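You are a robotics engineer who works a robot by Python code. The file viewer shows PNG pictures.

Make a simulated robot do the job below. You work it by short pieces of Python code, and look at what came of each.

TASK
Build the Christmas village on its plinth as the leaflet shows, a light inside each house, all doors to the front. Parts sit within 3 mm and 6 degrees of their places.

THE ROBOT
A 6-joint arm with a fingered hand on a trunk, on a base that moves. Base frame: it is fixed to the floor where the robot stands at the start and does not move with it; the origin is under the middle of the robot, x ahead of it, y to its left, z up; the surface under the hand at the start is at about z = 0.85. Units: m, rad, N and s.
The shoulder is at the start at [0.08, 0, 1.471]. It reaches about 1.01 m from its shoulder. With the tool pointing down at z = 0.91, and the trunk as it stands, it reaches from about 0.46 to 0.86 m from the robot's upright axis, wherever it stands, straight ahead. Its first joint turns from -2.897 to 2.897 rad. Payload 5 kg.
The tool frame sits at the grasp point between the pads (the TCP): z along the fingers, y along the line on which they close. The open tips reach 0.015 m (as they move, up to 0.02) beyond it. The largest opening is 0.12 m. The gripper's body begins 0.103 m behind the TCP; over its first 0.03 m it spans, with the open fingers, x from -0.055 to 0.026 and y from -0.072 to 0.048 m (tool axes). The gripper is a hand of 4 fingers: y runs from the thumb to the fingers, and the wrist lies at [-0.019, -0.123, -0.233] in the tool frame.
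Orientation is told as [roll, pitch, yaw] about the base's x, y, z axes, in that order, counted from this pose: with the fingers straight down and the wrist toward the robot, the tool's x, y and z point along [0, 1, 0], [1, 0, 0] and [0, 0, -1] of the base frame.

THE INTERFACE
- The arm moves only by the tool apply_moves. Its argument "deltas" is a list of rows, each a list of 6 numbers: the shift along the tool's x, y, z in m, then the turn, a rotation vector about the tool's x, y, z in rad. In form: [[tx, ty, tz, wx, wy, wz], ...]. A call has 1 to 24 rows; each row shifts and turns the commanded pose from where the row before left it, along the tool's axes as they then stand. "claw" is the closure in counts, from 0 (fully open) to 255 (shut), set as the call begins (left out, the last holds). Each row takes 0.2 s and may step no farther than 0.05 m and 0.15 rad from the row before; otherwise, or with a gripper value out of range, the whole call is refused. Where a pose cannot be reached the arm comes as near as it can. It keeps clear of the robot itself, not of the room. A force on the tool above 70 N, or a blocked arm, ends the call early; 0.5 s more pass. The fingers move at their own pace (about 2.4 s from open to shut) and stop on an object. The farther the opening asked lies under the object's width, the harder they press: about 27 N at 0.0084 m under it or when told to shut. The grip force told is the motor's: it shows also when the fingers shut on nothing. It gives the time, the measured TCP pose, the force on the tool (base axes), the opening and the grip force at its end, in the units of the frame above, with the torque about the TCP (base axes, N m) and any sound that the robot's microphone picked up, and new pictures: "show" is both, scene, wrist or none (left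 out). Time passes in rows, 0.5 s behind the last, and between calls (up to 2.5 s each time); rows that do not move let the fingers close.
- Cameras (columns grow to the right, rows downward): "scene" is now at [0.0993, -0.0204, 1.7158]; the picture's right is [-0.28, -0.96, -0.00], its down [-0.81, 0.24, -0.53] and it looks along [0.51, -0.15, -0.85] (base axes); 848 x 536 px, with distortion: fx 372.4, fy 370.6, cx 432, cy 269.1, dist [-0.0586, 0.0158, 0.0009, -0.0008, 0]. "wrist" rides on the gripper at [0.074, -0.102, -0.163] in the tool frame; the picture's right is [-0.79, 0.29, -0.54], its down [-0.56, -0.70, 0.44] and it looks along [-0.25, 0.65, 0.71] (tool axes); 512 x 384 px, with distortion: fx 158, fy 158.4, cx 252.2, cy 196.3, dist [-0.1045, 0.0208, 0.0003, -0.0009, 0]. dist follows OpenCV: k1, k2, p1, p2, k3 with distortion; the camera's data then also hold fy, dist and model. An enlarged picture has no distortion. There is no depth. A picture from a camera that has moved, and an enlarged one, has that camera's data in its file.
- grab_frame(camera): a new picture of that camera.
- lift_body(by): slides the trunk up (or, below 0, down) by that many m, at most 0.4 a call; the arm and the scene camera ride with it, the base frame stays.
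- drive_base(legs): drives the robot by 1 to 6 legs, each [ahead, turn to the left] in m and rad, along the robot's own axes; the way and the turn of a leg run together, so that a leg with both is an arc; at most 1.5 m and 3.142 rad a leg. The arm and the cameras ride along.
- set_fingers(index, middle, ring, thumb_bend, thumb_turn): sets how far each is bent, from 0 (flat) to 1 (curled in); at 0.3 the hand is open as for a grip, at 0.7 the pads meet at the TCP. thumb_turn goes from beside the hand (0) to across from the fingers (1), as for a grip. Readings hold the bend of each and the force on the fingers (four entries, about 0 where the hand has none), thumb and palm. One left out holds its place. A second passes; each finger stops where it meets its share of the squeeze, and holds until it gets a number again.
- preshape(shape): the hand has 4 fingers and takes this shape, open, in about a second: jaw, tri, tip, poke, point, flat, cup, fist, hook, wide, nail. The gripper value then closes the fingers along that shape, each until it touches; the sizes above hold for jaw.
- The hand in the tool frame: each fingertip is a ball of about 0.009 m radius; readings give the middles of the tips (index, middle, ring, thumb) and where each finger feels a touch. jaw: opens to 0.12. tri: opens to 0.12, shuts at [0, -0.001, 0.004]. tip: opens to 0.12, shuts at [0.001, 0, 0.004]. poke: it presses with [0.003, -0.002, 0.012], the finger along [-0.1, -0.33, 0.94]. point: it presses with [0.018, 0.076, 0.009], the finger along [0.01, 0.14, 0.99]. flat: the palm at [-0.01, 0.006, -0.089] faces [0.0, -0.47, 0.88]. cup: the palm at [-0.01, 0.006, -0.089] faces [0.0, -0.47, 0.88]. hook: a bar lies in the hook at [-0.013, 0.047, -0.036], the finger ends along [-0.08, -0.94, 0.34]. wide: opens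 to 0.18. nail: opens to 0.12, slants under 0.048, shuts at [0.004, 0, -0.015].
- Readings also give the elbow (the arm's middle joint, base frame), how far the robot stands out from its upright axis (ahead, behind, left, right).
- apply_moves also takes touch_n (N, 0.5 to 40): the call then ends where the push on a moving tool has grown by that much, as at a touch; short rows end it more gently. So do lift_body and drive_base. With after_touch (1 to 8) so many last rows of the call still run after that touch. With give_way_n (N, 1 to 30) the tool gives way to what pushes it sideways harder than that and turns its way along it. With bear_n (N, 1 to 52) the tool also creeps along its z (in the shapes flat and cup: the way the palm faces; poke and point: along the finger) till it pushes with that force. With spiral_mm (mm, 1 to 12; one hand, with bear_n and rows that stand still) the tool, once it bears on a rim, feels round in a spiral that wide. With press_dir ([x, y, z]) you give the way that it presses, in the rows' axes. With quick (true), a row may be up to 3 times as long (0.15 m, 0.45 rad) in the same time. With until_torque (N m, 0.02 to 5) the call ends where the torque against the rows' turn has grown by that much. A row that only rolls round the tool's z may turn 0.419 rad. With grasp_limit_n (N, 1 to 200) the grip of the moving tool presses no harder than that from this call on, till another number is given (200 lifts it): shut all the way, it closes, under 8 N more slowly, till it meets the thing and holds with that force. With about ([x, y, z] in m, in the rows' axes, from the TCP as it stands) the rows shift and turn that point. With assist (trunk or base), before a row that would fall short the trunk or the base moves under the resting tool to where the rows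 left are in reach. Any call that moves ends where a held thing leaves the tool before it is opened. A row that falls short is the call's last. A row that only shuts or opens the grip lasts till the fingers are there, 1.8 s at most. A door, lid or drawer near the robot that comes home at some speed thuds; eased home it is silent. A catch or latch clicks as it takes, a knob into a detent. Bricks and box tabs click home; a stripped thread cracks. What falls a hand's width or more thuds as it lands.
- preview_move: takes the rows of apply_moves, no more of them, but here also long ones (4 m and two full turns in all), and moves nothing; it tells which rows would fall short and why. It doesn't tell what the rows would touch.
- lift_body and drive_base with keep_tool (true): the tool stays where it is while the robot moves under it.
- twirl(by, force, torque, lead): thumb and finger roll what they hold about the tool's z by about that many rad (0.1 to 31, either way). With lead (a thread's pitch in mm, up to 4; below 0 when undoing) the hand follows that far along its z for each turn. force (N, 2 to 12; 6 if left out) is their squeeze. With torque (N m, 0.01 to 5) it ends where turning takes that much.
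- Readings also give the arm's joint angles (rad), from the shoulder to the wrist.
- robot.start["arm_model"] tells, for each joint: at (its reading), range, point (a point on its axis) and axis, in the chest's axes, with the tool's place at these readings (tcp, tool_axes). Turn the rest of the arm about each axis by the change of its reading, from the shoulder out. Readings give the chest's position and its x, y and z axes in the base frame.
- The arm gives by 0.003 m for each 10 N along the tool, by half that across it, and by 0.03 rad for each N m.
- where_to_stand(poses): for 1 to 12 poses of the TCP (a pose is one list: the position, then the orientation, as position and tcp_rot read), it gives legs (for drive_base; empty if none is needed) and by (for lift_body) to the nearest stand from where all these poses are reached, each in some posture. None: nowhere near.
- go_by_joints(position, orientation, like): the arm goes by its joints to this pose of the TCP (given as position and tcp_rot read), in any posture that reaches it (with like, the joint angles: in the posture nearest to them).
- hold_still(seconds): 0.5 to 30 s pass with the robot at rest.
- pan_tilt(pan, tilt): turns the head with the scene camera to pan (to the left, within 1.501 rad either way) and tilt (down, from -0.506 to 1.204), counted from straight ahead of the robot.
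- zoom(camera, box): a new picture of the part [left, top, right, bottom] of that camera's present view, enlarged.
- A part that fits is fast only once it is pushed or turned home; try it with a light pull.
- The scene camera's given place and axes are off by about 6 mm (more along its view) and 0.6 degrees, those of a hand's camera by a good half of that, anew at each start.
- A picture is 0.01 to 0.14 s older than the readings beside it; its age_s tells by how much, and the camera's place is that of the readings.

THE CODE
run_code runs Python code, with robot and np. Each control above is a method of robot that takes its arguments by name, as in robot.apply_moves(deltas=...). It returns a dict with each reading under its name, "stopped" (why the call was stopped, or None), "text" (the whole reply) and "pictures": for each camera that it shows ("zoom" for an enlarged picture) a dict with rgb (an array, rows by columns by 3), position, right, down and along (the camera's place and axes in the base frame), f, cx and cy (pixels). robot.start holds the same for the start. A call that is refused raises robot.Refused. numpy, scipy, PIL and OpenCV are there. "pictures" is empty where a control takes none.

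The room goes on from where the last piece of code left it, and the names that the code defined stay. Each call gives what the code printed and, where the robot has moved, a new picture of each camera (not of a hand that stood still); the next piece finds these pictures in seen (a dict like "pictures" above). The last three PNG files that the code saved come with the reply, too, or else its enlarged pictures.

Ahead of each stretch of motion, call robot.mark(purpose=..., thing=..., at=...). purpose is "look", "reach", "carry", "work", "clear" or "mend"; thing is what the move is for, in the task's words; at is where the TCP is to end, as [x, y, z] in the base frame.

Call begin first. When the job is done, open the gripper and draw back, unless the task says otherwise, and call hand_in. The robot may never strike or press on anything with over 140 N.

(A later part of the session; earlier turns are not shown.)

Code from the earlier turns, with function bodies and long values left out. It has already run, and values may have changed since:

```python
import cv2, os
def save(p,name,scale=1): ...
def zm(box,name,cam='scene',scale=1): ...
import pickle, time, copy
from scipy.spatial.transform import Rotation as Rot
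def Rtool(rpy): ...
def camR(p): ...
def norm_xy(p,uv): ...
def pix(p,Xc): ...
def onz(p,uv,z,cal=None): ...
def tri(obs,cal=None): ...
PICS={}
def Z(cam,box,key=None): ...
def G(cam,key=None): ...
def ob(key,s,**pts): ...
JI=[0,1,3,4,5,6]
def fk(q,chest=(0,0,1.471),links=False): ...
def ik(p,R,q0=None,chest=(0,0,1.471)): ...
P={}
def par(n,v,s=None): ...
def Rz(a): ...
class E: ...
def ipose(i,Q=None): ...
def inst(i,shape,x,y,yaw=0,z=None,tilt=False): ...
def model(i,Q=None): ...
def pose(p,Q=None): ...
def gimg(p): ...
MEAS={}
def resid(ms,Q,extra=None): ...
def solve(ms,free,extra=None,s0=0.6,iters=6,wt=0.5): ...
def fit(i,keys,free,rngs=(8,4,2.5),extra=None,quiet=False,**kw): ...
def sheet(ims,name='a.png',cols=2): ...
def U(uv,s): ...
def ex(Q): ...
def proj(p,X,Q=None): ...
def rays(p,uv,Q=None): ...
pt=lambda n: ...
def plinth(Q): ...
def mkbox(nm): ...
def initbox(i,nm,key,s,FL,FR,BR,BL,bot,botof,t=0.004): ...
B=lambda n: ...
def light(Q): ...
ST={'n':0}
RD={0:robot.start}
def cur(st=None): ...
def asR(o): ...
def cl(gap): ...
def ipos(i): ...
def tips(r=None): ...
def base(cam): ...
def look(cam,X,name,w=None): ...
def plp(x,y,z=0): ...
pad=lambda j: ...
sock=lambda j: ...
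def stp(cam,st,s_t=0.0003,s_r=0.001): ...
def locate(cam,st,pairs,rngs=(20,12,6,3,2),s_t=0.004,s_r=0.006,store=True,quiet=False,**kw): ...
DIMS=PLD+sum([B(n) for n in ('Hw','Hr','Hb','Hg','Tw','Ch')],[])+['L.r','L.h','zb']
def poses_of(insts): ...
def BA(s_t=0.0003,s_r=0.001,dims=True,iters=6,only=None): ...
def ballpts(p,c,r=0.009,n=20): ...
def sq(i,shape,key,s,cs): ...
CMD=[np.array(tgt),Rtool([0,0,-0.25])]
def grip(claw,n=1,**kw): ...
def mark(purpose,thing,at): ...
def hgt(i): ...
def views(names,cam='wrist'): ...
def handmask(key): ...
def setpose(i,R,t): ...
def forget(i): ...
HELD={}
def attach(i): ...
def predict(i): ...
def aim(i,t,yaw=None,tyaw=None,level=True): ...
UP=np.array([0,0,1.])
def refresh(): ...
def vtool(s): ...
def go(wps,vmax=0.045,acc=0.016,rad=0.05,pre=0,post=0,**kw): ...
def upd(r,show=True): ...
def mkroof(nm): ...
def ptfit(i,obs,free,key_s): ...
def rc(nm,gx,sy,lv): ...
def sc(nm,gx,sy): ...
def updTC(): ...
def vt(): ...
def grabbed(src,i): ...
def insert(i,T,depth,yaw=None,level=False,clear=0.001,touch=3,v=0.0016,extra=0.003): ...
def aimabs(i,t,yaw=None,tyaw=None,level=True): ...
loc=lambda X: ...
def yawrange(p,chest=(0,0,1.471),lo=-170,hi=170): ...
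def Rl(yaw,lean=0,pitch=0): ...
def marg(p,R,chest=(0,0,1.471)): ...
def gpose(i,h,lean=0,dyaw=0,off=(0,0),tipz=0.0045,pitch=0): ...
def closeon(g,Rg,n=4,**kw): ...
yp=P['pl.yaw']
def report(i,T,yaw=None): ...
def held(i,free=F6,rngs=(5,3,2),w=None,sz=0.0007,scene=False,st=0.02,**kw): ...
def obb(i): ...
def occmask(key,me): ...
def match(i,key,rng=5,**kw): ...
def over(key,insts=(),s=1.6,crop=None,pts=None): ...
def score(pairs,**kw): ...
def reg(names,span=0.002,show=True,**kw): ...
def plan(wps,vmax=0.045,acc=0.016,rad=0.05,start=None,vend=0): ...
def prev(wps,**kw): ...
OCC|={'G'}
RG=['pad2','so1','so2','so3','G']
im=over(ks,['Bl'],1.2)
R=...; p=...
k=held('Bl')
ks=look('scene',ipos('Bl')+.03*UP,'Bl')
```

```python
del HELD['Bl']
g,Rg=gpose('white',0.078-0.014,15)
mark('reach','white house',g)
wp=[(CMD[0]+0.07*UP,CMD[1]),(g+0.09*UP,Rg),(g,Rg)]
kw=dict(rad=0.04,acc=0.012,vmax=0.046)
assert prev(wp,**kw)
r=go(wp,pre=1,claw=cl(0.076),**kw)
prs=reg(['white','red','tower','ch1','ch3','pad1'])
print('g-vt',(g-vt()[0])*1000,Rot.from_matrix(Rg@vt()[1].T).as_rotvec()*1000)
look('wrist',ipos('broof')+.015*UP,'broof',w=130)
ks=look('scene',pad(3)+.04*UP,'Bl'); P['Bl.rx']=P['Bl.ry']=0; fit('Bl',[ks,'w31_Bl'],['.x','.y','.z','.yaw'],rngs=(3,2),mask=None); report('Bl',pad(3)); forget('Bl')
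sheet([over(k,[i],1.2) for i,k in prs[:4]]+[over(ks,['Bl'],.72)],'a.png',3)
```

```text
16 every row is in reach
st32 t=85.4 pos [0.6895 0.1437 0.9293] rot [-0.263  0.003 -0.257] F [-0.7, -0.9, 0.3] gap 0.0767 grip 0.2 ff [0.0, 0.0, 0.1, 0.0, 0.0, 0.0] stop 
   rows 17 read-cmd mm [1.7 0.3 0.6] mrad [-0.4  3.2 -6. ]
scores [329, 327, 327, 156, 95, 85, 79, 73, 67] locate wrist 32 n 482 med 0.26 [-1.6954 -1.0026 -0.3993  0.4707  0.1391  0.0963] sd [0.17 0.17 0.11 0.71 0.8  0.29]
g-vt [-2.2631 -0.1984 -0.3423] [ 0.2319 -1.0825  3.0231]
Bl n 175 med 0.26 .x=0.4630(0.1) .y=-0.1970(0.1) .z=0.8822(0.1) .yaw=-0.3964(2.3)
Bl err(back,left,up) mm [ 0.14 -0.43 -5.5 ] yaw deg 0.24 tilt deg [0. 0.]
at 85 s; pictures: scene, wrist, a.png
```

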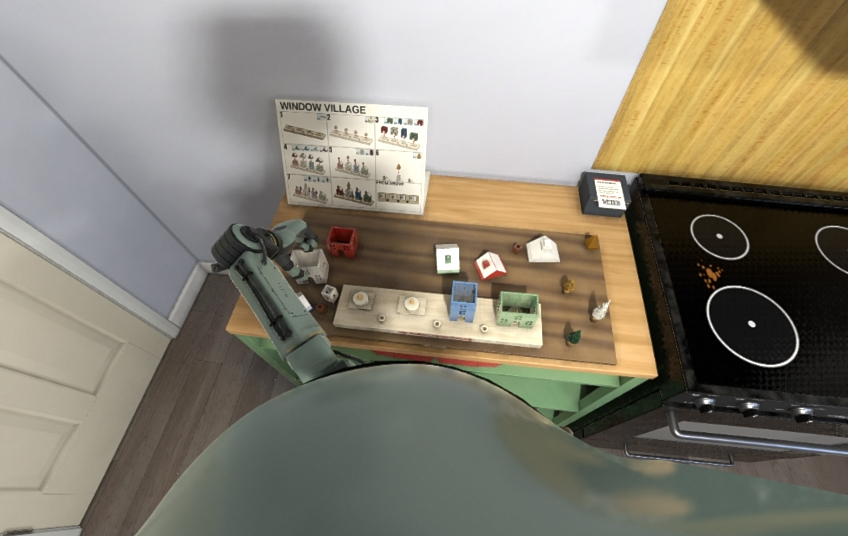

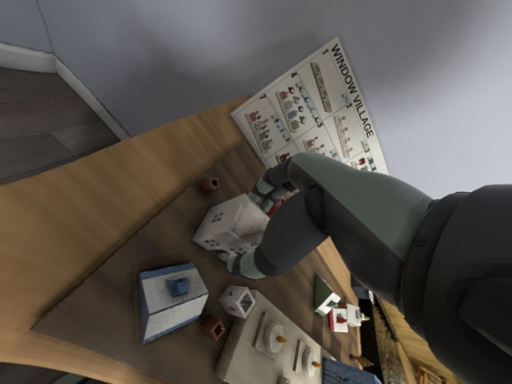

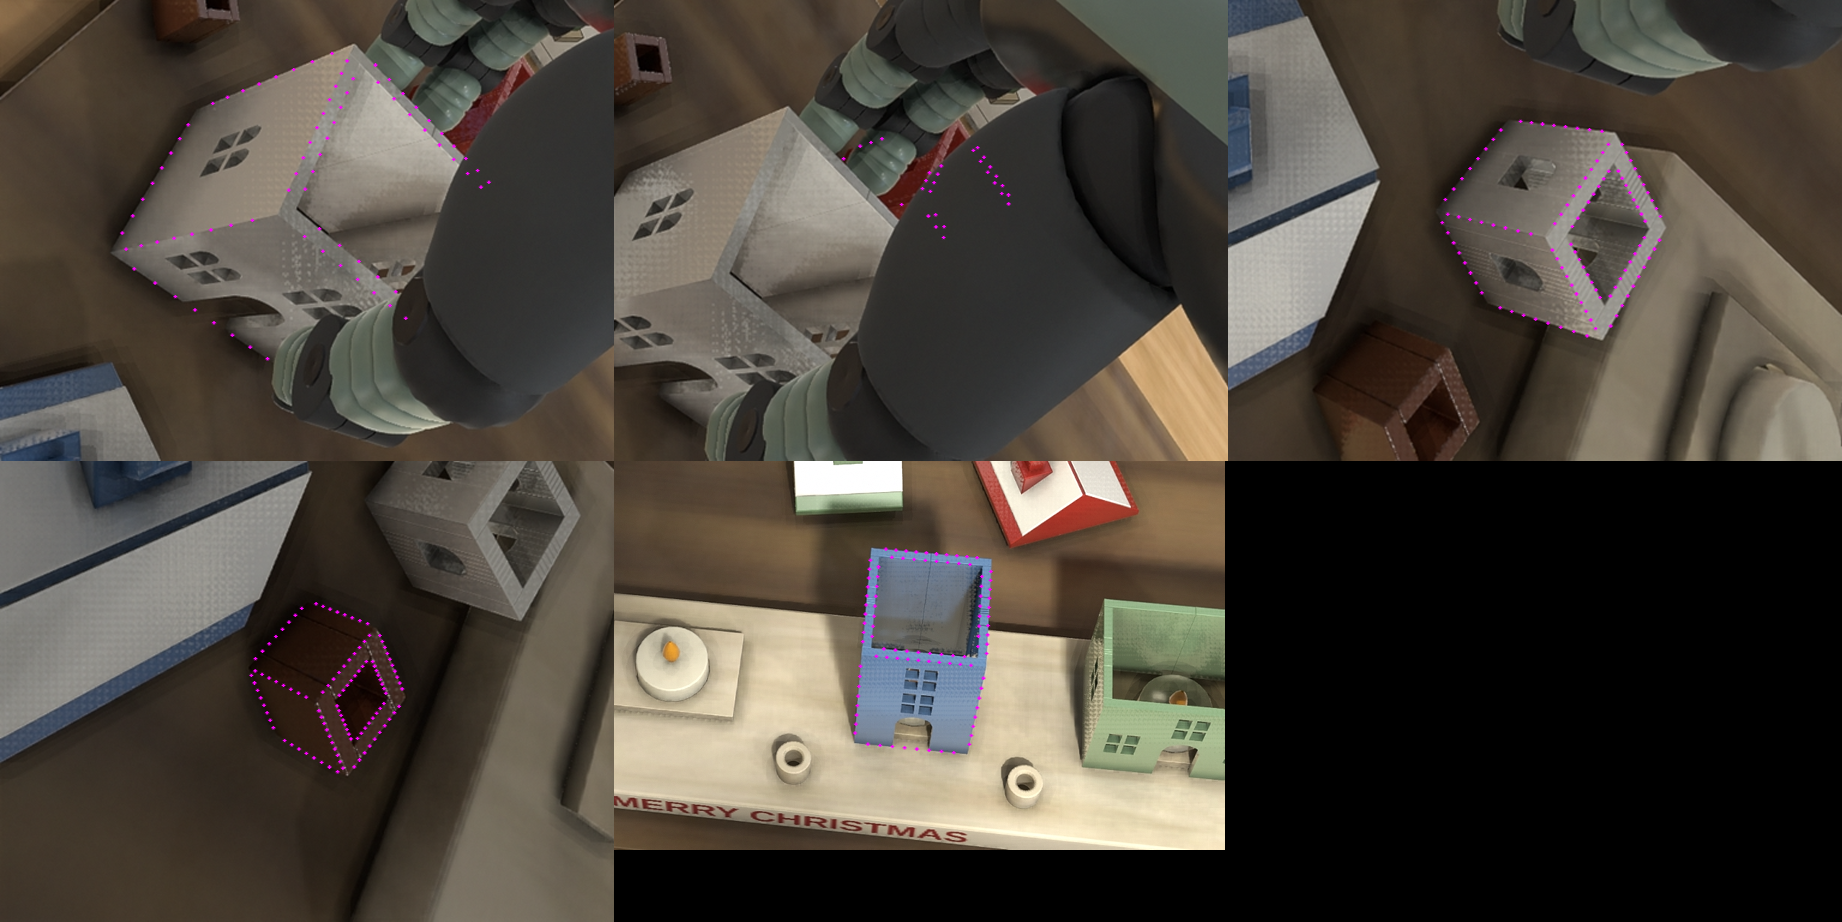

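```python
from matplotlib.path import Path as MPath
```

```text
Traceback (most recent call last):
  File "code53", line 2, in <module>
    from matplotlib.path import Path as MPath
ModuleNotFoundError: No module named 'matplotlib'
at 85 s; pictures: none, as the robot has not moved
```

```python
PALM=np.array([(266,262),(265,228),(276,207),(292,193),(290,165),(300,151),(325,152),(400,178),(440,198),(480,183),(900,183),(900,700),(430,700),(428,384),(398,315),(358,282),(328,243),(310,256),(280,273)],np.float32)
_hm0=handmask
def handmask(key):
    m0=_hm0(key); st=PICS[key]['st']; w=PICS.get(f'W{st}') or PICS.get('W0' if st==0 else None)
    def m(uv,X):
        ok=m0(uv,X)
        if w is not None:
            q=proj(w,X); ok&=np.array([cv2.pointPolygonTest(PALM,(float(a),float(b)),False)<0 for a,b in np.nan_to_num(q).clip(-1e4,1e4)])
        return ok
    return m
def pickup(src,i,g,Rg,regs,n=5,free=('.x','.y','.yaw','.rx','.ry'),**kw):
    r=closeon(g,Rg,n,**kw); assert r['grip_force']>2.5
    prs=reg(regs); k=grabbed(src,i); par(i+'.rx',0,0.03);par(i+'.ry',0,0.03); OCC.discard(src)
    fit(i,[k],list(free),rngs=(6,4,2)); print('  shift',(ipos(i)-ipos(src))*1000,P[i+'.yaw']-P[src+'.yaw']); attach(i); OCC.add(i); return k
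k=pickup('white','Wh',g,Rg,['tower','ch1','ch3','pad1'])
p,R=aimabs('Wh',pad(2)+0.005*UP,yaw=yp)
mark('carry','white house',p-0.010*UP)
wp=[(CMD[0]+0.11*UP,CMD[1]),(p+0.07*UP,R),(p,R)]
kw=dict(vmax=0.044,acc=0.01,rad=0.035)
assert prev(wp,**kw)
go(wp,**kw)
RG=['pad1','so1','so2','red','tower','Bl']
prs=reg(RG); k=held('Wh',rngs=(8,5,3,2)); report('Wh',pad(2))
sheet([over(k,['Wh','pl'],1.4),over(prs[0][1],['pl'],1.4)],'a.png')
```

```text
corr [-2.2631 -0.1984 -0.3423] [ 0.2319 -1.0825  3.0231]
st33 t=87.0 pos [0.6889 0.1409 0.9275] rot [-0.263  0.003 -0.257] F [0.3, -0.7, 0.2] gap 0.0522 grip 8.4 ff [2.1, 2.9, 0.1, 0.0, 5.1, 0.0] stop 
  | mean force: [0.23, -0.25, -0.1] | touch: [[0.0107, 0.0263, 0.0056], [-0.0111, 0.0281, 0.0052], -, [0.0003, -0.0298, 0.003]]
   rows 6 read-cmd mm [ 3.4 -2.3 -0.8] mrad [-0.6  4.3 -9. ]
scores [273, 272, 272, 271, 257, 133, 123, 98, 56] locate wrist 33 n 404 med 0.27 [-0.2201 -0.8435 -0.5774  0.309   0.5423 -0.8405] sd [0.2  0.22 0.12 0.9  0.92 0.31]
Wh n 70 med 0.09 .x=0.6871(0.2) .y=0.1428(0.2) .yaw=-0.2461(2.8) .rx=0.0013(2.2) .ry=0.0003(2.4)
  shift [-0.3679  0.5468  0.    ] 0.00490294024980073
in tool mm [18.8 -2.  64.5]
15 every row is in reach
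st34 t=90.3 pos [ 0.5109 -0.0838  0.9609] rot [-0.262  0.002 -0.411] F [0.3, 0.4, -1.3] gap 0.0501 grip 8.7 ff [3.5, 3.8, 0.0, 0.0, 7.3, 0.0] stop 
  | touch: [[0.0119, 0.0266, 0.0056], [-0.0117, 0.0257, 0.0045], -, [0.0, -0.0299, 0.0027]]
   rows 15 read-cmd mm [-0.9  0.8  0.2] mrad [ 1.6 -0.2 -2.2]
scores [280, 280, 280, 280, 139, 116, 68, 38, 30] locate wrist 34 n 368 med 0.21 [ 0.2534 -1.3674 -0.3725  0.3959 -1.9313 -0.9856] sd [0.18 0.11 0.08 0.38 0.72 0.26]
Wh n 70 med 0.13 .x=0.5107(0.2) .y=-0.0821(0.2) .z=0.8934(0.3) .yaw=-0.4005(3.0) .rx=0.0190(2.5) .ry=-0.0076(2.4)
   moved in hand mm [ 0.2   1.24 -0.21]
Wh err(back,left,up) mm [-0.79  2.08  5.7 ] yaw deg 0.01 tilt deg [1.18 0.02]
at 90 s; pictures: scene, wrist, a.png
```

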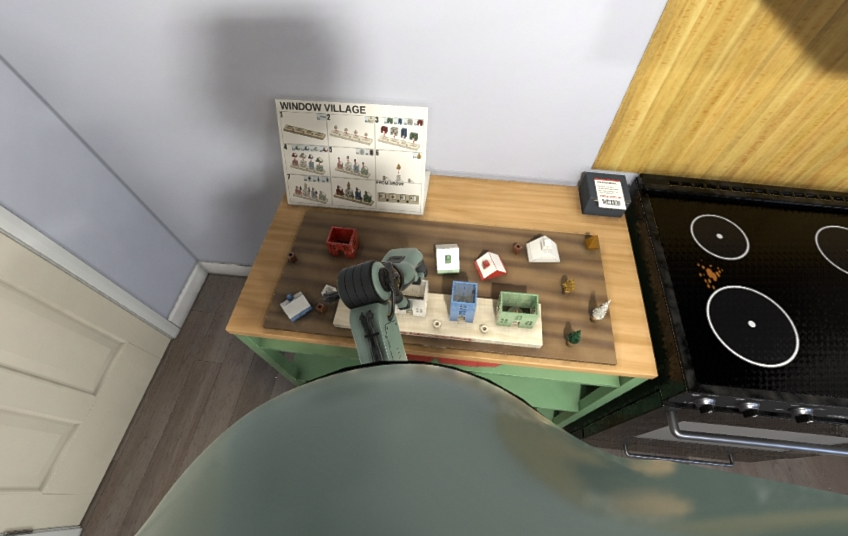

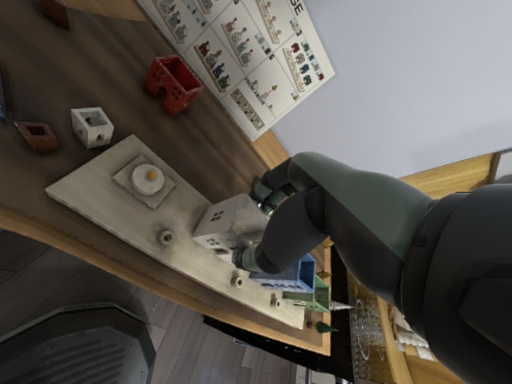

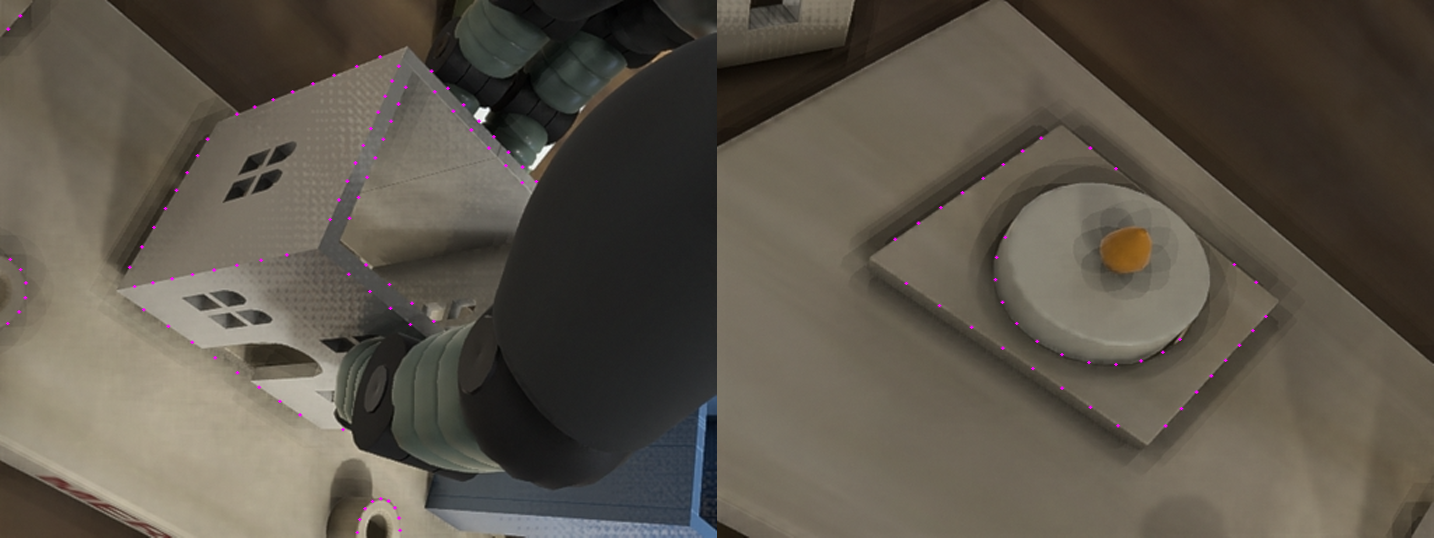

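```python
def seat(i,T,depth,regs,yaw=None,mid=0.002,lim=0.0016,heldf=None,touch=3,level=True,extra=0.003):
    heldf=heldf or (lambda: held(i)); attach(i)
    e=ipos(i)-T
    if np.hypot(*e[:2])>0.0012 or (level and np.hypot(P[i+'.rx'],P[i+'.ry'])>0.01):
        p,R=aim(i,T+mid*UP,yaw=yaw,level=level); go([(p,R)],vmax=0.0025,acc=0.002)
        reg(regs); k=heldf(); report(i,T,yaw); attach(i); e=ipos(i)-T
        if np.hypot(*e[:2])>lim: print('too far off; not inserting'); return k
    r=insert(i,T,depth,clear=min(0.001,max(e[2],0.0003)),yaw=yaw,touch=touch,extra=extra)
    reg(regs); k=heldf(); report(i,T,yaw); return k
k=seat('Wh',pad(2),0.005,RG,yaw=yp)
sheet([over(k,['Wh','pl'],1.4)],'a.png')
```

```text
in tool mm [18.9 -0.8 64.8]
st35 t=91.3 pos [ 0.5125 -0.0851  0.9563] rot [-0.282  0.001 -0.414] F [0.6, -0.4, -2.1] gap 0.05 grip 8.0 ff [3.6, 4.0, 0.0, 0.1, 7.5, 0.2] stop 
  | touch: [[0.0113, 0.0257, 0.0053], [-0.011, 0.0256, 0.0054], -, [0.0, -0.0298, 0.0035]]
   rows 4 read-cmd mm [ 0.3  0.4 -0.7] mrad [ 1.9 -0.8 -5. ]
scores [284, 284, 284, 284, 284, 284, 128, 126, 67] locate wrist 35 n 369 med 0.20 [-0.0745 -1.1056  0.8858 -0.4075 -1.7161 -0.3445] sd [0.17 0.1  0.08 0.36 0.68 0.25]
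Wh n 70 med 0.11 .x=0.5119(0.2) .y=-0.0848(0.2) .z=0.8892(0.3) .yaw=-0.4016(3.0) .rx=-0.0013(2.5) .ry=-0.0020(2.3)
   moved in hand mm [ 0.06 -0.09 -0.09]
Wh err(back,left,up) mm [1.4  0.07 1.48] yaw deg -0.05 tilt deg [-0.02 -0.13]
in tool mm [18.7 -0.6 64.5]
st36 t=93.4 pos [ 0.5114 -0.0852  0.9494] rot [-0.28   0.002 -0.414] F [0.5, 0.9, -0.3] gap 0.0498 grip 7.9 ff [3.9, 4.0, 0.1, 0.0, 7.8, 0.1] stop stopped in row 8: the force on the tool changed by as much as was asked
  | touch: [[0.0112, 0.0263, 0.0055], [-0.012, 0.0265, 0.0044], -, [-0.0006, -0.0297, 0.0032]]
   rows 8 read-cmd mm [ 0.5 -0.2  0. ] mrad [ 4.1 -0.7 -5.9]
scores [270, 270, 269, 269, 269, 269, 164, 151, 111] locate wrist 36 n 370 med 0.23 [ 0.1369 -0.5581  1.0534 -0.2355 -1.1987 -0.2815] sd [0.17 0.1  0.07 0.36 0.67 0.25]
Wh n 71 med 0.08 .x=0.5106(0.2) .y=-0.0842(0.2) .z=0.8824(0.3) .yaw=-0.4126(2.9) .rx=-0.0009(2.5) .ry=-0.0032(2.4)
   moved in hand mm [ 0.05 -0.41 -0.08]
Wh err(back,left,up) mm [-0.07  0.1  -5.25] yaw deg -0.69 tilt deg [ 0.02 -0.19]
at 93 s; pictures: scene, wrist, a.png
```

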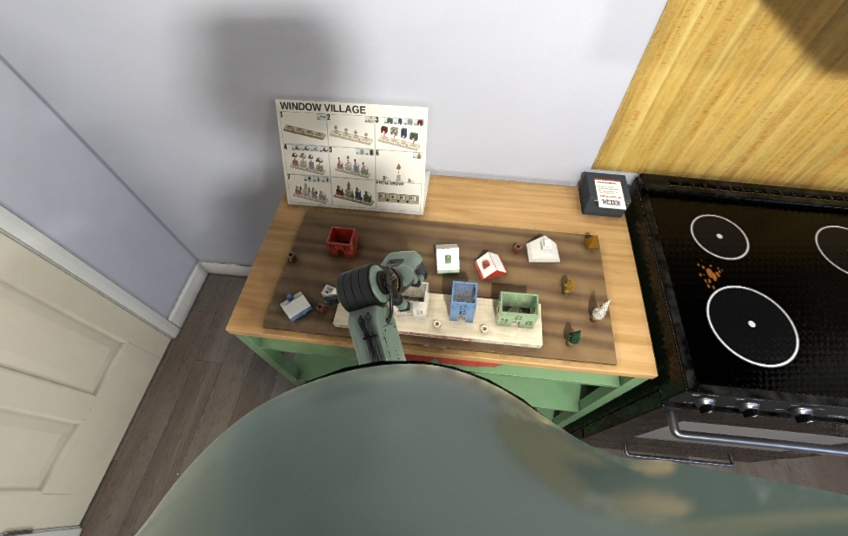

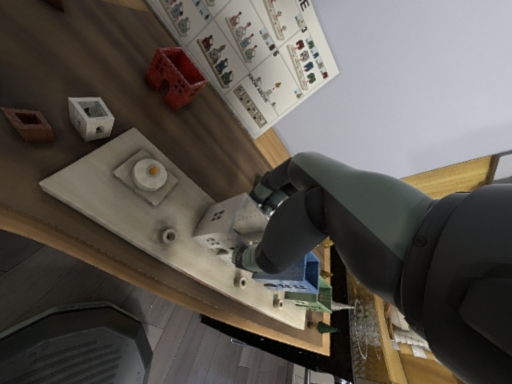

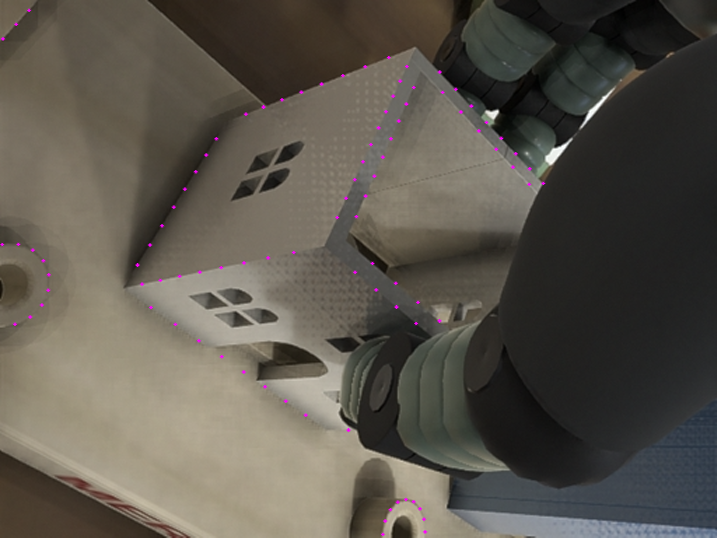

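```python
del HELD['Wh']
g,Rg=gpose('red',0.060-0.014,15)
mark('reach','red house',g)
wp=[(CMD[0]+0.07*UP,CMD[1]),(g+0.095*UP,Rg),(g,Rg)]
kw=dict(rad=0.04,acc=0.012,vmax=0.046)
assert prev(wp,**kw)
r=go(wp,pre=1,claw=cl(0.076),**kw)
prs=reg(['red','tower','ch1','ch3','pad1'])
look('wrist',ipos('broof')+.015*UP,'broof',w=130)
d=g-vt()[0]; assert np.linalg.norm(d)<0.006
k=pickup('red','Rd',g,Rg,['tower','ch1','ch3','pad1'])
p,R=aimabs('Rd',pad(1)+0.005*UP,yaw=yp)
mark('carry','red house',p-0.010*UP)
wp=[(CMD[0]+0.10*UP,CMD[1]),(p+0.065*UP,R),(p,R)]
kw=dict(vmax=0.044,acc=0.01,rad=0.033)
assert prev(wp,**kw)
go(wp,**kw)
RG=['so1','so2','tower','ch1','ch3']
prs=reg(RG); k=held('Rd',rngs=(8,5,3,2)); report('Rd',pad(1))
sheet([over(k,['Rd','pl'],1.4),over(prs[2][1],['tower'],1.4)],'a.png')
```

```text
13 every row is in reach
st37 t=97.7 pos [0.749  0.0477 0.9132] rot [-0.264 -0.004 -0.432] F [-0.4, -0.1, -0.1] gap 0.0763 grip 0.0 ff [0.1, 0.0, 0.0, 0.1, 0.1, 0.0] stop 
   rows 14 read-cmd mm [ 0.9 -0.4  2.5] mrad [-3.7 -2.7 -3.9]
scores [116, 111, 95, 62, 59, 53, 47, 46, 35] locate wrist 37 n 216 med 0.48 [ 0.0888 -0.0656 -0.3891  1.9913 -1.1747 -1.1199] sd [0.23 0.21 0.12 0.96 1.13 0.88]
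corr [-2.0945 -0.9237 -1.6398] [ 0.6139 -1.4151  2.1769]
st38 t=99.3 pos [0.7481 0.0464 0.9097] rot [-0.263 -0.002 -0.432] F [-1.3, -0.4, -0.1] gap 0.052 grip 9.0 ff [2.2, 3.2, 0.0, 0.1, 6.0, 0.0] stop 
  | mean force: [0.21, -0.29, 0.16] | touch: [[0.0113, 0.0264, 0.0053], [-0.0112, 0.0259, 0.0043], -, [0.0, -0.0302, 0.0045]]
   rows 6 read-cmd mm [ 2.1 -0.8  0.7] mrad [-2.5  0.1 -6.1]
scores [64, 51, 46, 43, 37, 24, 24, 20, 19] locate wrist 38 n 121 med 0.33 [-1.167  -0.5255 -0.9205 -2.6924  1.4651  2.7209] sd [0.29 0.35 0.25 1.69 1.66 1.32]
Rd n 70 med 0.32 .x=0.7461(0.2) .y=0.0467(0.2) .yaw=-0.4308(3.3) .rx=-0.0016(2.9) .ry=0.0003(3.2)
  shift [-1.4496 -0.3257  0.    ] -0.0026988730897984925
in tool mm [12.3 -2.  47.8]
12 every row is in reach
st39 t=102.2 pos [0.5625 0.0335 0.9437] rot [-0.263  0.002 -0.408] F [0.5, -0.6, -1.3] gap 0.0505 grip 8.5 ff [3.3, 4.3, 0.0, 0.0, 7.4, 0.0] stop 
  | touch: [[0.0106, 0.0271, 0.0046], [-0.0114, 0.0263, 0.005], -, [0.0003, -0.029, 0.0042]]
   rows 12 read-cmd mm [1.3 0.9 0.9] mrad [ 1.6  3.3 -2.3]
scores [215, 215, 215, 214, 214, 214, 132, 75, 74] locate wrist 39 n 379 med 0.41 [ 0.0631 -1.127   0.498  -0.5463 -0.7917 -0.8752] sd [0.24 0.16 0.07 0.7  1.01 0.26]
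Rd n 71 med 0.26 .x=0.5622(0.2) .y=0.0358(0.3) .z=0.8944(0.3) .yaw=-0.4164(3.7) .rx=0.0092(3.0) .ry=-0.0071(3.1)
   moved in hand mm [0.32 1.39 0.47]
Rd err(back,left,up) mm [0.69 3.76 6.72] yaw deg -0.90 tilt deg [ 0.64 -0.17]
at 102 s; pictures: scene, wrist, a.png
```

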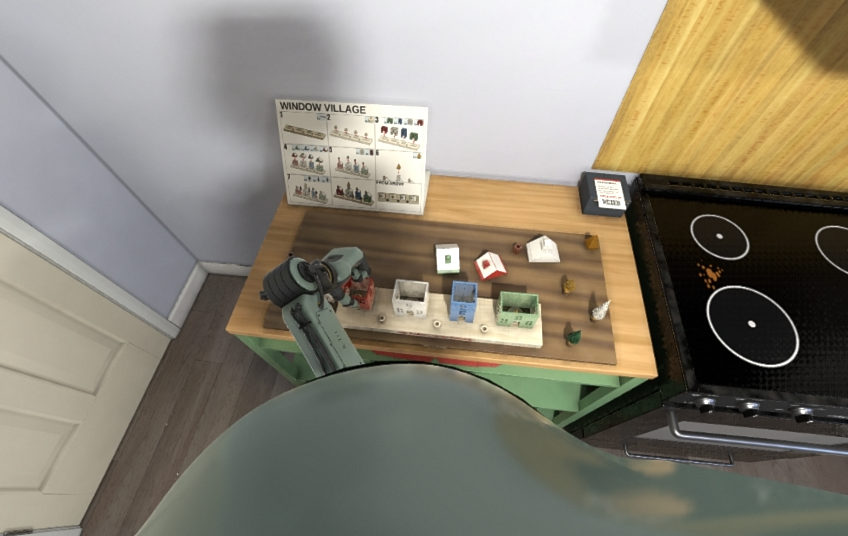

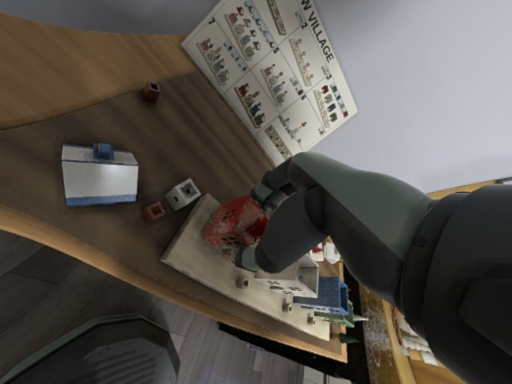

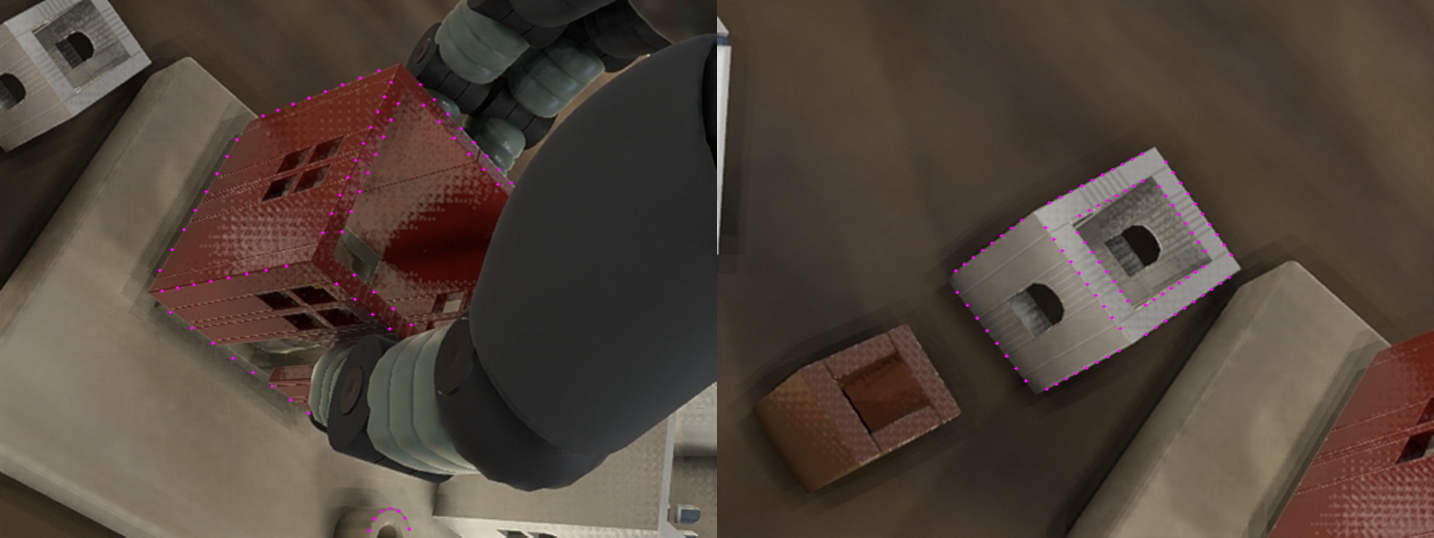

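```python
ks=look('scene',pad(2)+.04*UP,'Wh'); P['Wh.rx']=P['Wh.ry']=0; fit('Wh',[ks,'w36_Wh'],['.x','.y','.z','.yaw'],rngs=(3,2),mask=None); report('Wh',pad(2)); forget('Wh')
RG=['so1','so2','tower','ch1','ch3','Wh']
k=seat('Rd',pad(1),0.005,RG,yaw=yp)
look('wrist',ipos('broof')+.015*UP,'broof',w=130)
sheet([over(k,['Rd','pl'],1.4)],'a.png')
```

```text
Wh n 162 med 0.18 .x=0.5105(0.1) .y=-0.0844(0.1) .z=0.8821(0.1) .yaw=-0.4121(1.9)
Wh err(back,left,up) mm [-0.05 -0.08 -5.54] yaw deg -0.66 tilt deg [0. 0.]
in tool mm [14.8 -1.1 47.1]
st40 t=103.2 pos [0.559  0.031  0.9395] rot [-0.27  -0.002 -0.39 ] F [-0.9, -0.5, -1.2] gap 0.0491 grip 8.4 ff [3.1, 4.1, 0.0, 0.0, 7.1, 0.0] stop 
  | touch: [[0.011, 0.0259, 0.0049], [-0.0103, 0.0263, 0.0056], -, [-0.0003, -0.0302, 0.0047]]
   rows 4 read-cmd mm [-0.5  1.2  1.4] mrad [ 2.8 -4.7 -0. ]
scores [257, 256, 255, 255, 167, 113, 99, 75, 60] locate wrist 40 n 435 med 0.35 [ 0.5613 -1.2816 -0.8003 -0.948  -2.4022 -0.4866] sd [0.22 0.14 0.06 0.6  0.93 0.22]
Rd n 72 med 0.33 .x=0.5585(0.2) .y=0.0313(0.3) .z=0.8891(0.3) .yaw=-0.3804(3.7) .rx=-0.0049(3.1) .ry=0.0051(3.2)
   moved in hand mm [-0.65 -0.76 -0.2 ]
Rd err(back,left,up) mm [-0.94 -1.85  1.42] yaw deg 1.16 tilt deg [-0.37  0.16]
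in tool mm [13.5 -0.7 48.6]
too far off; not inserting
at 103 s; pictures: scene, wrist, a.png
```

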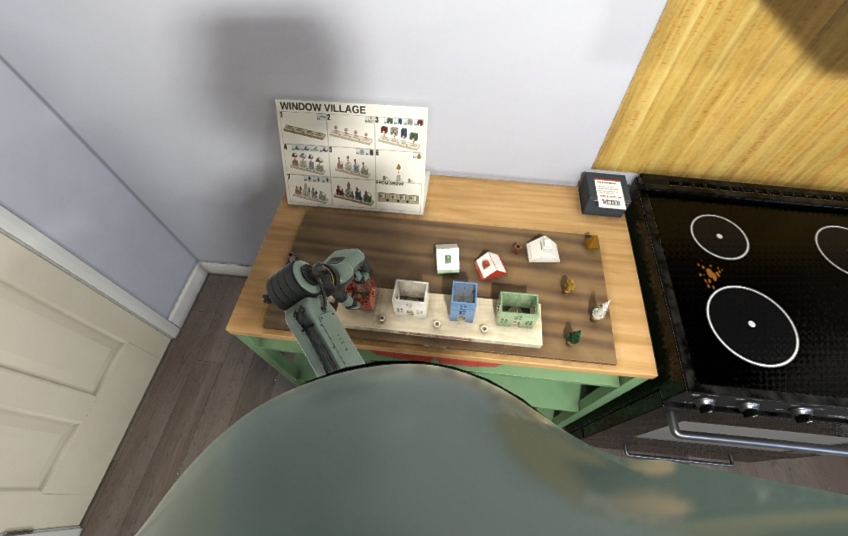

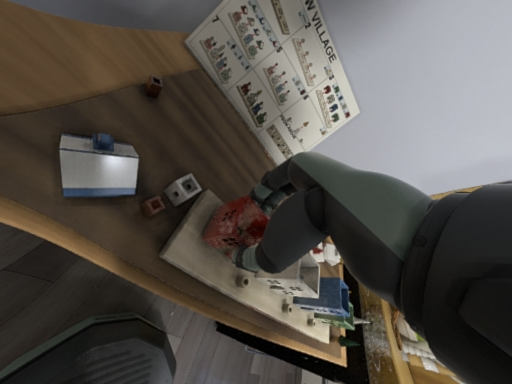

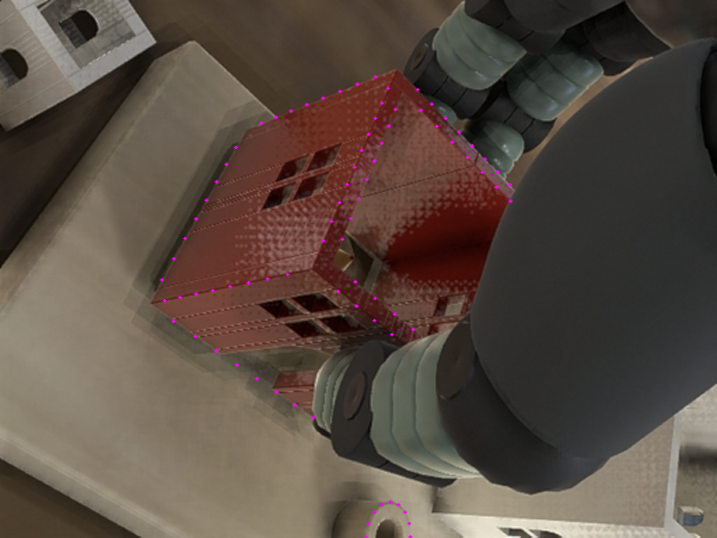

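```python
e=ipos('Rd')-pad(1); e[2]=0
r=insert('Rd',pad(1)+0.12*e,0.005,clear=0.001,yaw=yp+0.003)
reg(RG); k=held('Rd'); report('Rd',pad(1))
sheet([over(k,['Rd','pl'],1.4)],'a.png')
```

```text
st41 t=105.8 pos [0.5601 0.0312 0.9318] rot [-0.271  0.002 -0.409] F [-0.1, -0.5, 0.7] gap 0.0502 grip 7.9 ff [3.5, 4.2, 0.1, 0.0, 7.4, 0.0] stop stopped in row 10: the force on the tool changed by as much as was asked
  | touch: [[0.0109, 0.0268, 0.0047], [-0.0104, 0.0257, 0.0039], -, [0.0005, -0.0299, 0.0031]]
   rows 10 read-cmd mm [-0.7  0.2  0. ] mrad [ 3.4 -0.7 -1.7]
scores [244, 244, 244, 244, 243, 170, 164, 139, 52] locate wrist 41 n 434 med 0.40 [ 0.1536  0.1483 -0.5231 -0.8079 -0.5327  0.3837] sd [0.21 0.14 0.06 0.6  0.89 0.23]
Rd n 71 med 0.21 .x=0.5599(0.2) .y=0.0325(0.3) .z=0.8826(0.3) .yaw=-0.4136(3.3) .rx=-0.0072(2.9) .ry=0.0010(3.0)
   moved in hand mm [0.24 0.02 0.22]
Rd err(back,left,up) mm [-0.11 -0.19 -5.11] yaw deg -0.74 tilt deg [-0.4  -0.11]
at 106 s; pictures: scene, wrist, a.png
```

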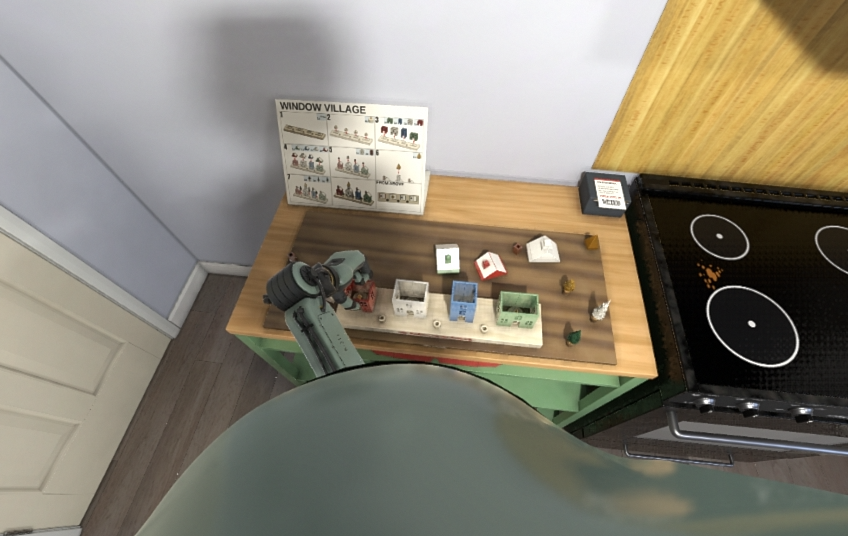

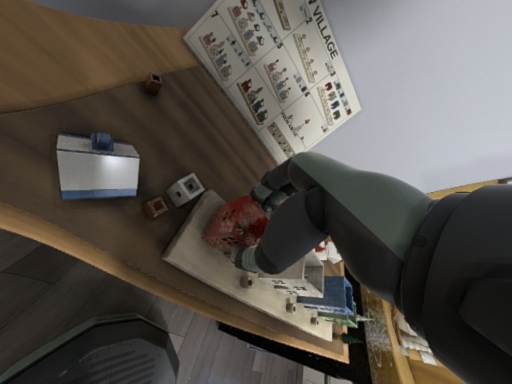

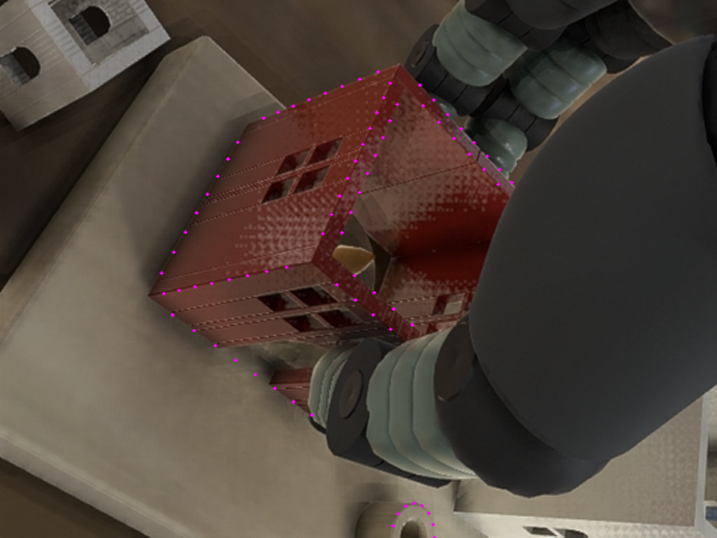

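```python
for k in list(MEAS):
    if k[0] in('L1','L2','L3','L4','G','Bl','Wh','Rd','broof','rroof','groof','wroof') or PICS[k[1]]['st'] in (7,11,15,28,37,38): del MEAS[k]
old=ipose('pl'); t0=time.time()
sd=BA(s_t=0.0006,s_r=0.0012); updTC(); print(time.time()-t0)
print(ipos('pl'),old[1],P['pl.yaw'],P['zb'],sd['zb']); print({k:round(P[k],4) for k in DIMS})
new=ipose('pl'); dR=new[0]@old[0].T
for i in ('L1','L2','L3','L4','G','Bl','Wh','Rd'):
    R_,t_=ipose(i); setpose(i,dR@R_,dR@(t_-old[1])+new[1])
yp=P['pl.yaw']
sheet([over(k,[],1.2) for k in ('w32_broof','w40_broof','w22_groof','w18_wroof','w21_rroof','w18_rroof')],'a.png',3)
```

```text
BA med 0.22
scene [-0.5446 -0.8176  8.0627 -0.8166 -4.4757  3.5304] [0.5 0.6 0.8 0.5 0.5 0.5]
wrist [-0.3169  1.0086 -1.3341  0.7902  3.85    0.5332] [0.5 0.3 0.5 0.4 0.3 0.4]
  scene 0 [-0.05  0.04 -0.03  0.01  0.03  0.01]
  scene 2 [ 0.05 -0.01  0.03 -0.03 -0.03 -0.  ]
  scene 27 [-0.   -0.03  0.01  0.02 -0.   -0.  ]
  wrist 0 [-0.39  0.44  0.45  1.97 -0.42 -0.11]
  wrist 2 [-0.6   0.11 -0.45 -0.05  0.4   1.48]
  wrist 4 [-1.36 -0.17  0.37  0.52  0.45 -1.22]
  wrist 5 [-0.37 -0.15 -0.81  0.69 -0.41  0.79]
  wrist 6 [-0.16  0.55 -0.22 -0.91  0.2  -0.34]
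  wrist 8 [ 0.36  0.22  0.1  -0.42  0.63  0.84]
  wrist 9 [-0.56  0.68 -0.16 -0.85 -0.39  0.43]
  wrist 10 [ 0.57 -0.08  0.09  0.14  0.19 -0.13]
  wrist 12 [ 1.    0.21  0.08 -0.1   0.34  0.23]
  wrist 13 [ 0.65  0.91  0.2  -1.43  0.62  0.97]
  wrist 14 [-0.14 -0.36  1.14 -0.67 -0.21  0.52]
  wrist 16 [-0.53  0.21 -0.16 -0.13  0.61  0.98]
  wrist 17 [ 0.58 -0.27  0.17  0.56  0.02 -0.95]
  wrist 18 [ 0.41 -0.08  0.02  0.11  0.25 -0.32]
  wrist 19 [-0.69  0.31 -0.05 -0.25 -0.47 -0.4 ]
  wrist 20 [-0.09 -0.13 -0.77 -0.75  1.01 -2.58]
  wrist 21 [-0.05 -0.47 -0.73 -0.9  -0.49  0.6 ]
  wrist 22 [ 1.14 -0.04  0.73 -0.32  0.5  -0.34]
  wrist 23 [-0.06  0.03 -0.6   0.33  0.35  0.31]
  wrist 24 [-0.44 -0.58 -0.12  0.8   1.54 -0.31]
  wrist 25 [ 0.55 -1.25 -0.99  1.32 -0.76  0.38]
  wrist 26 [-0.28  0.66 -0.14  0.09 -0.45 -0.82]
  wrist 27 [ 0.1   0.42  0.01 -0.31 -0.75  0.17]
  wrist 29 [-0.19  0.17  0.09  0.57 -0.23 -0.43]
  wrist 30 [-0.38 -0.13  0.36  0.75 -0.27  0.23]
  wrist 31 [-0.36 -0.13 -0.07  0.38 -0.67  0.71]
  wrist 32 [-1.31 -0.39 -0.24  0.01 -0.03  0.41]
  wrist 33 [ 0.16 -0.14 -0.44  0.14  0.57 -0.31]
  wrist 34 [ 0.52 -0.62 -0.17  0.49 -1.03 -0.73]
  wrist 35 [ 0.23 -0.33  1.12 -0.29 -0.76 -0.1 ]
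  wrist 36 [ 0.44  0.19  1.25 -0.26 -0.16 -0.1 ]
  wrist 39 [ 0.25 -0.29  0.68 -0.31  0.4  -0.39]
  wrist 40 [ 0.56 -0.35 -0.56 -0.12 -0.47 -0.05]
  wrist 41 [ 0.44  0.92 -0.26 -0.72  0.26  0.62]
28.52565836906433
[0.5596 0.0327 0.8906] [0.5601 0.0326 0.8877] -0.4000940879269913 0.8631555885831027 0.0006457644337386099
{'s2': -0.127, 's3': -0.249, 's4': -0.3758, 'w1': 0.057, 'w2': 0.0669, 'w3': 0.0469, 'w4': 0.0768, 'pd': 0.0469, 'hr': 0.0185, 'k1': -0.0611, 'k2': -0.1931, 'k3': -0.305, 'kx': -0.045, 'kz': 0.0081, 'kr': 0.0085, 'Hw.dx': 0.0561, 'Hw.dy': 0.076, 'Hw.h': 0.0779, 'Hw.t': 0.0041, 'Hr.dx': 0.0559, 'Hr.dy': 0.066, 'Hr.h': 0.06, 'Hr.t': 0.0041, 'Hb.dx': 0.0559, 'Hb.dy': 0.0558, 'Hb.h': 0.0958, 'Hb.t': 0.0041, 'Hg.dx': 0.056, 'Hg.dy': 0.0859, 'Hg.h': 0.0697, 'Hg.t': 0.0041, 'Tw.dx': 0.0261, 'Tw.dy': 0.0261, 'Tw.h': 0.0378, 'Tw.t': 0.0041, 'Ch.dx': 0.016, 'Ch.dy': 0.0159, 'Ch.h': 0.0257, 'Ch.t': 0.0033, 'L.r': 0.0179, 'L.h': 0.0169, 'zb': 0.8632}
at 106 s; pictures: a.png
```

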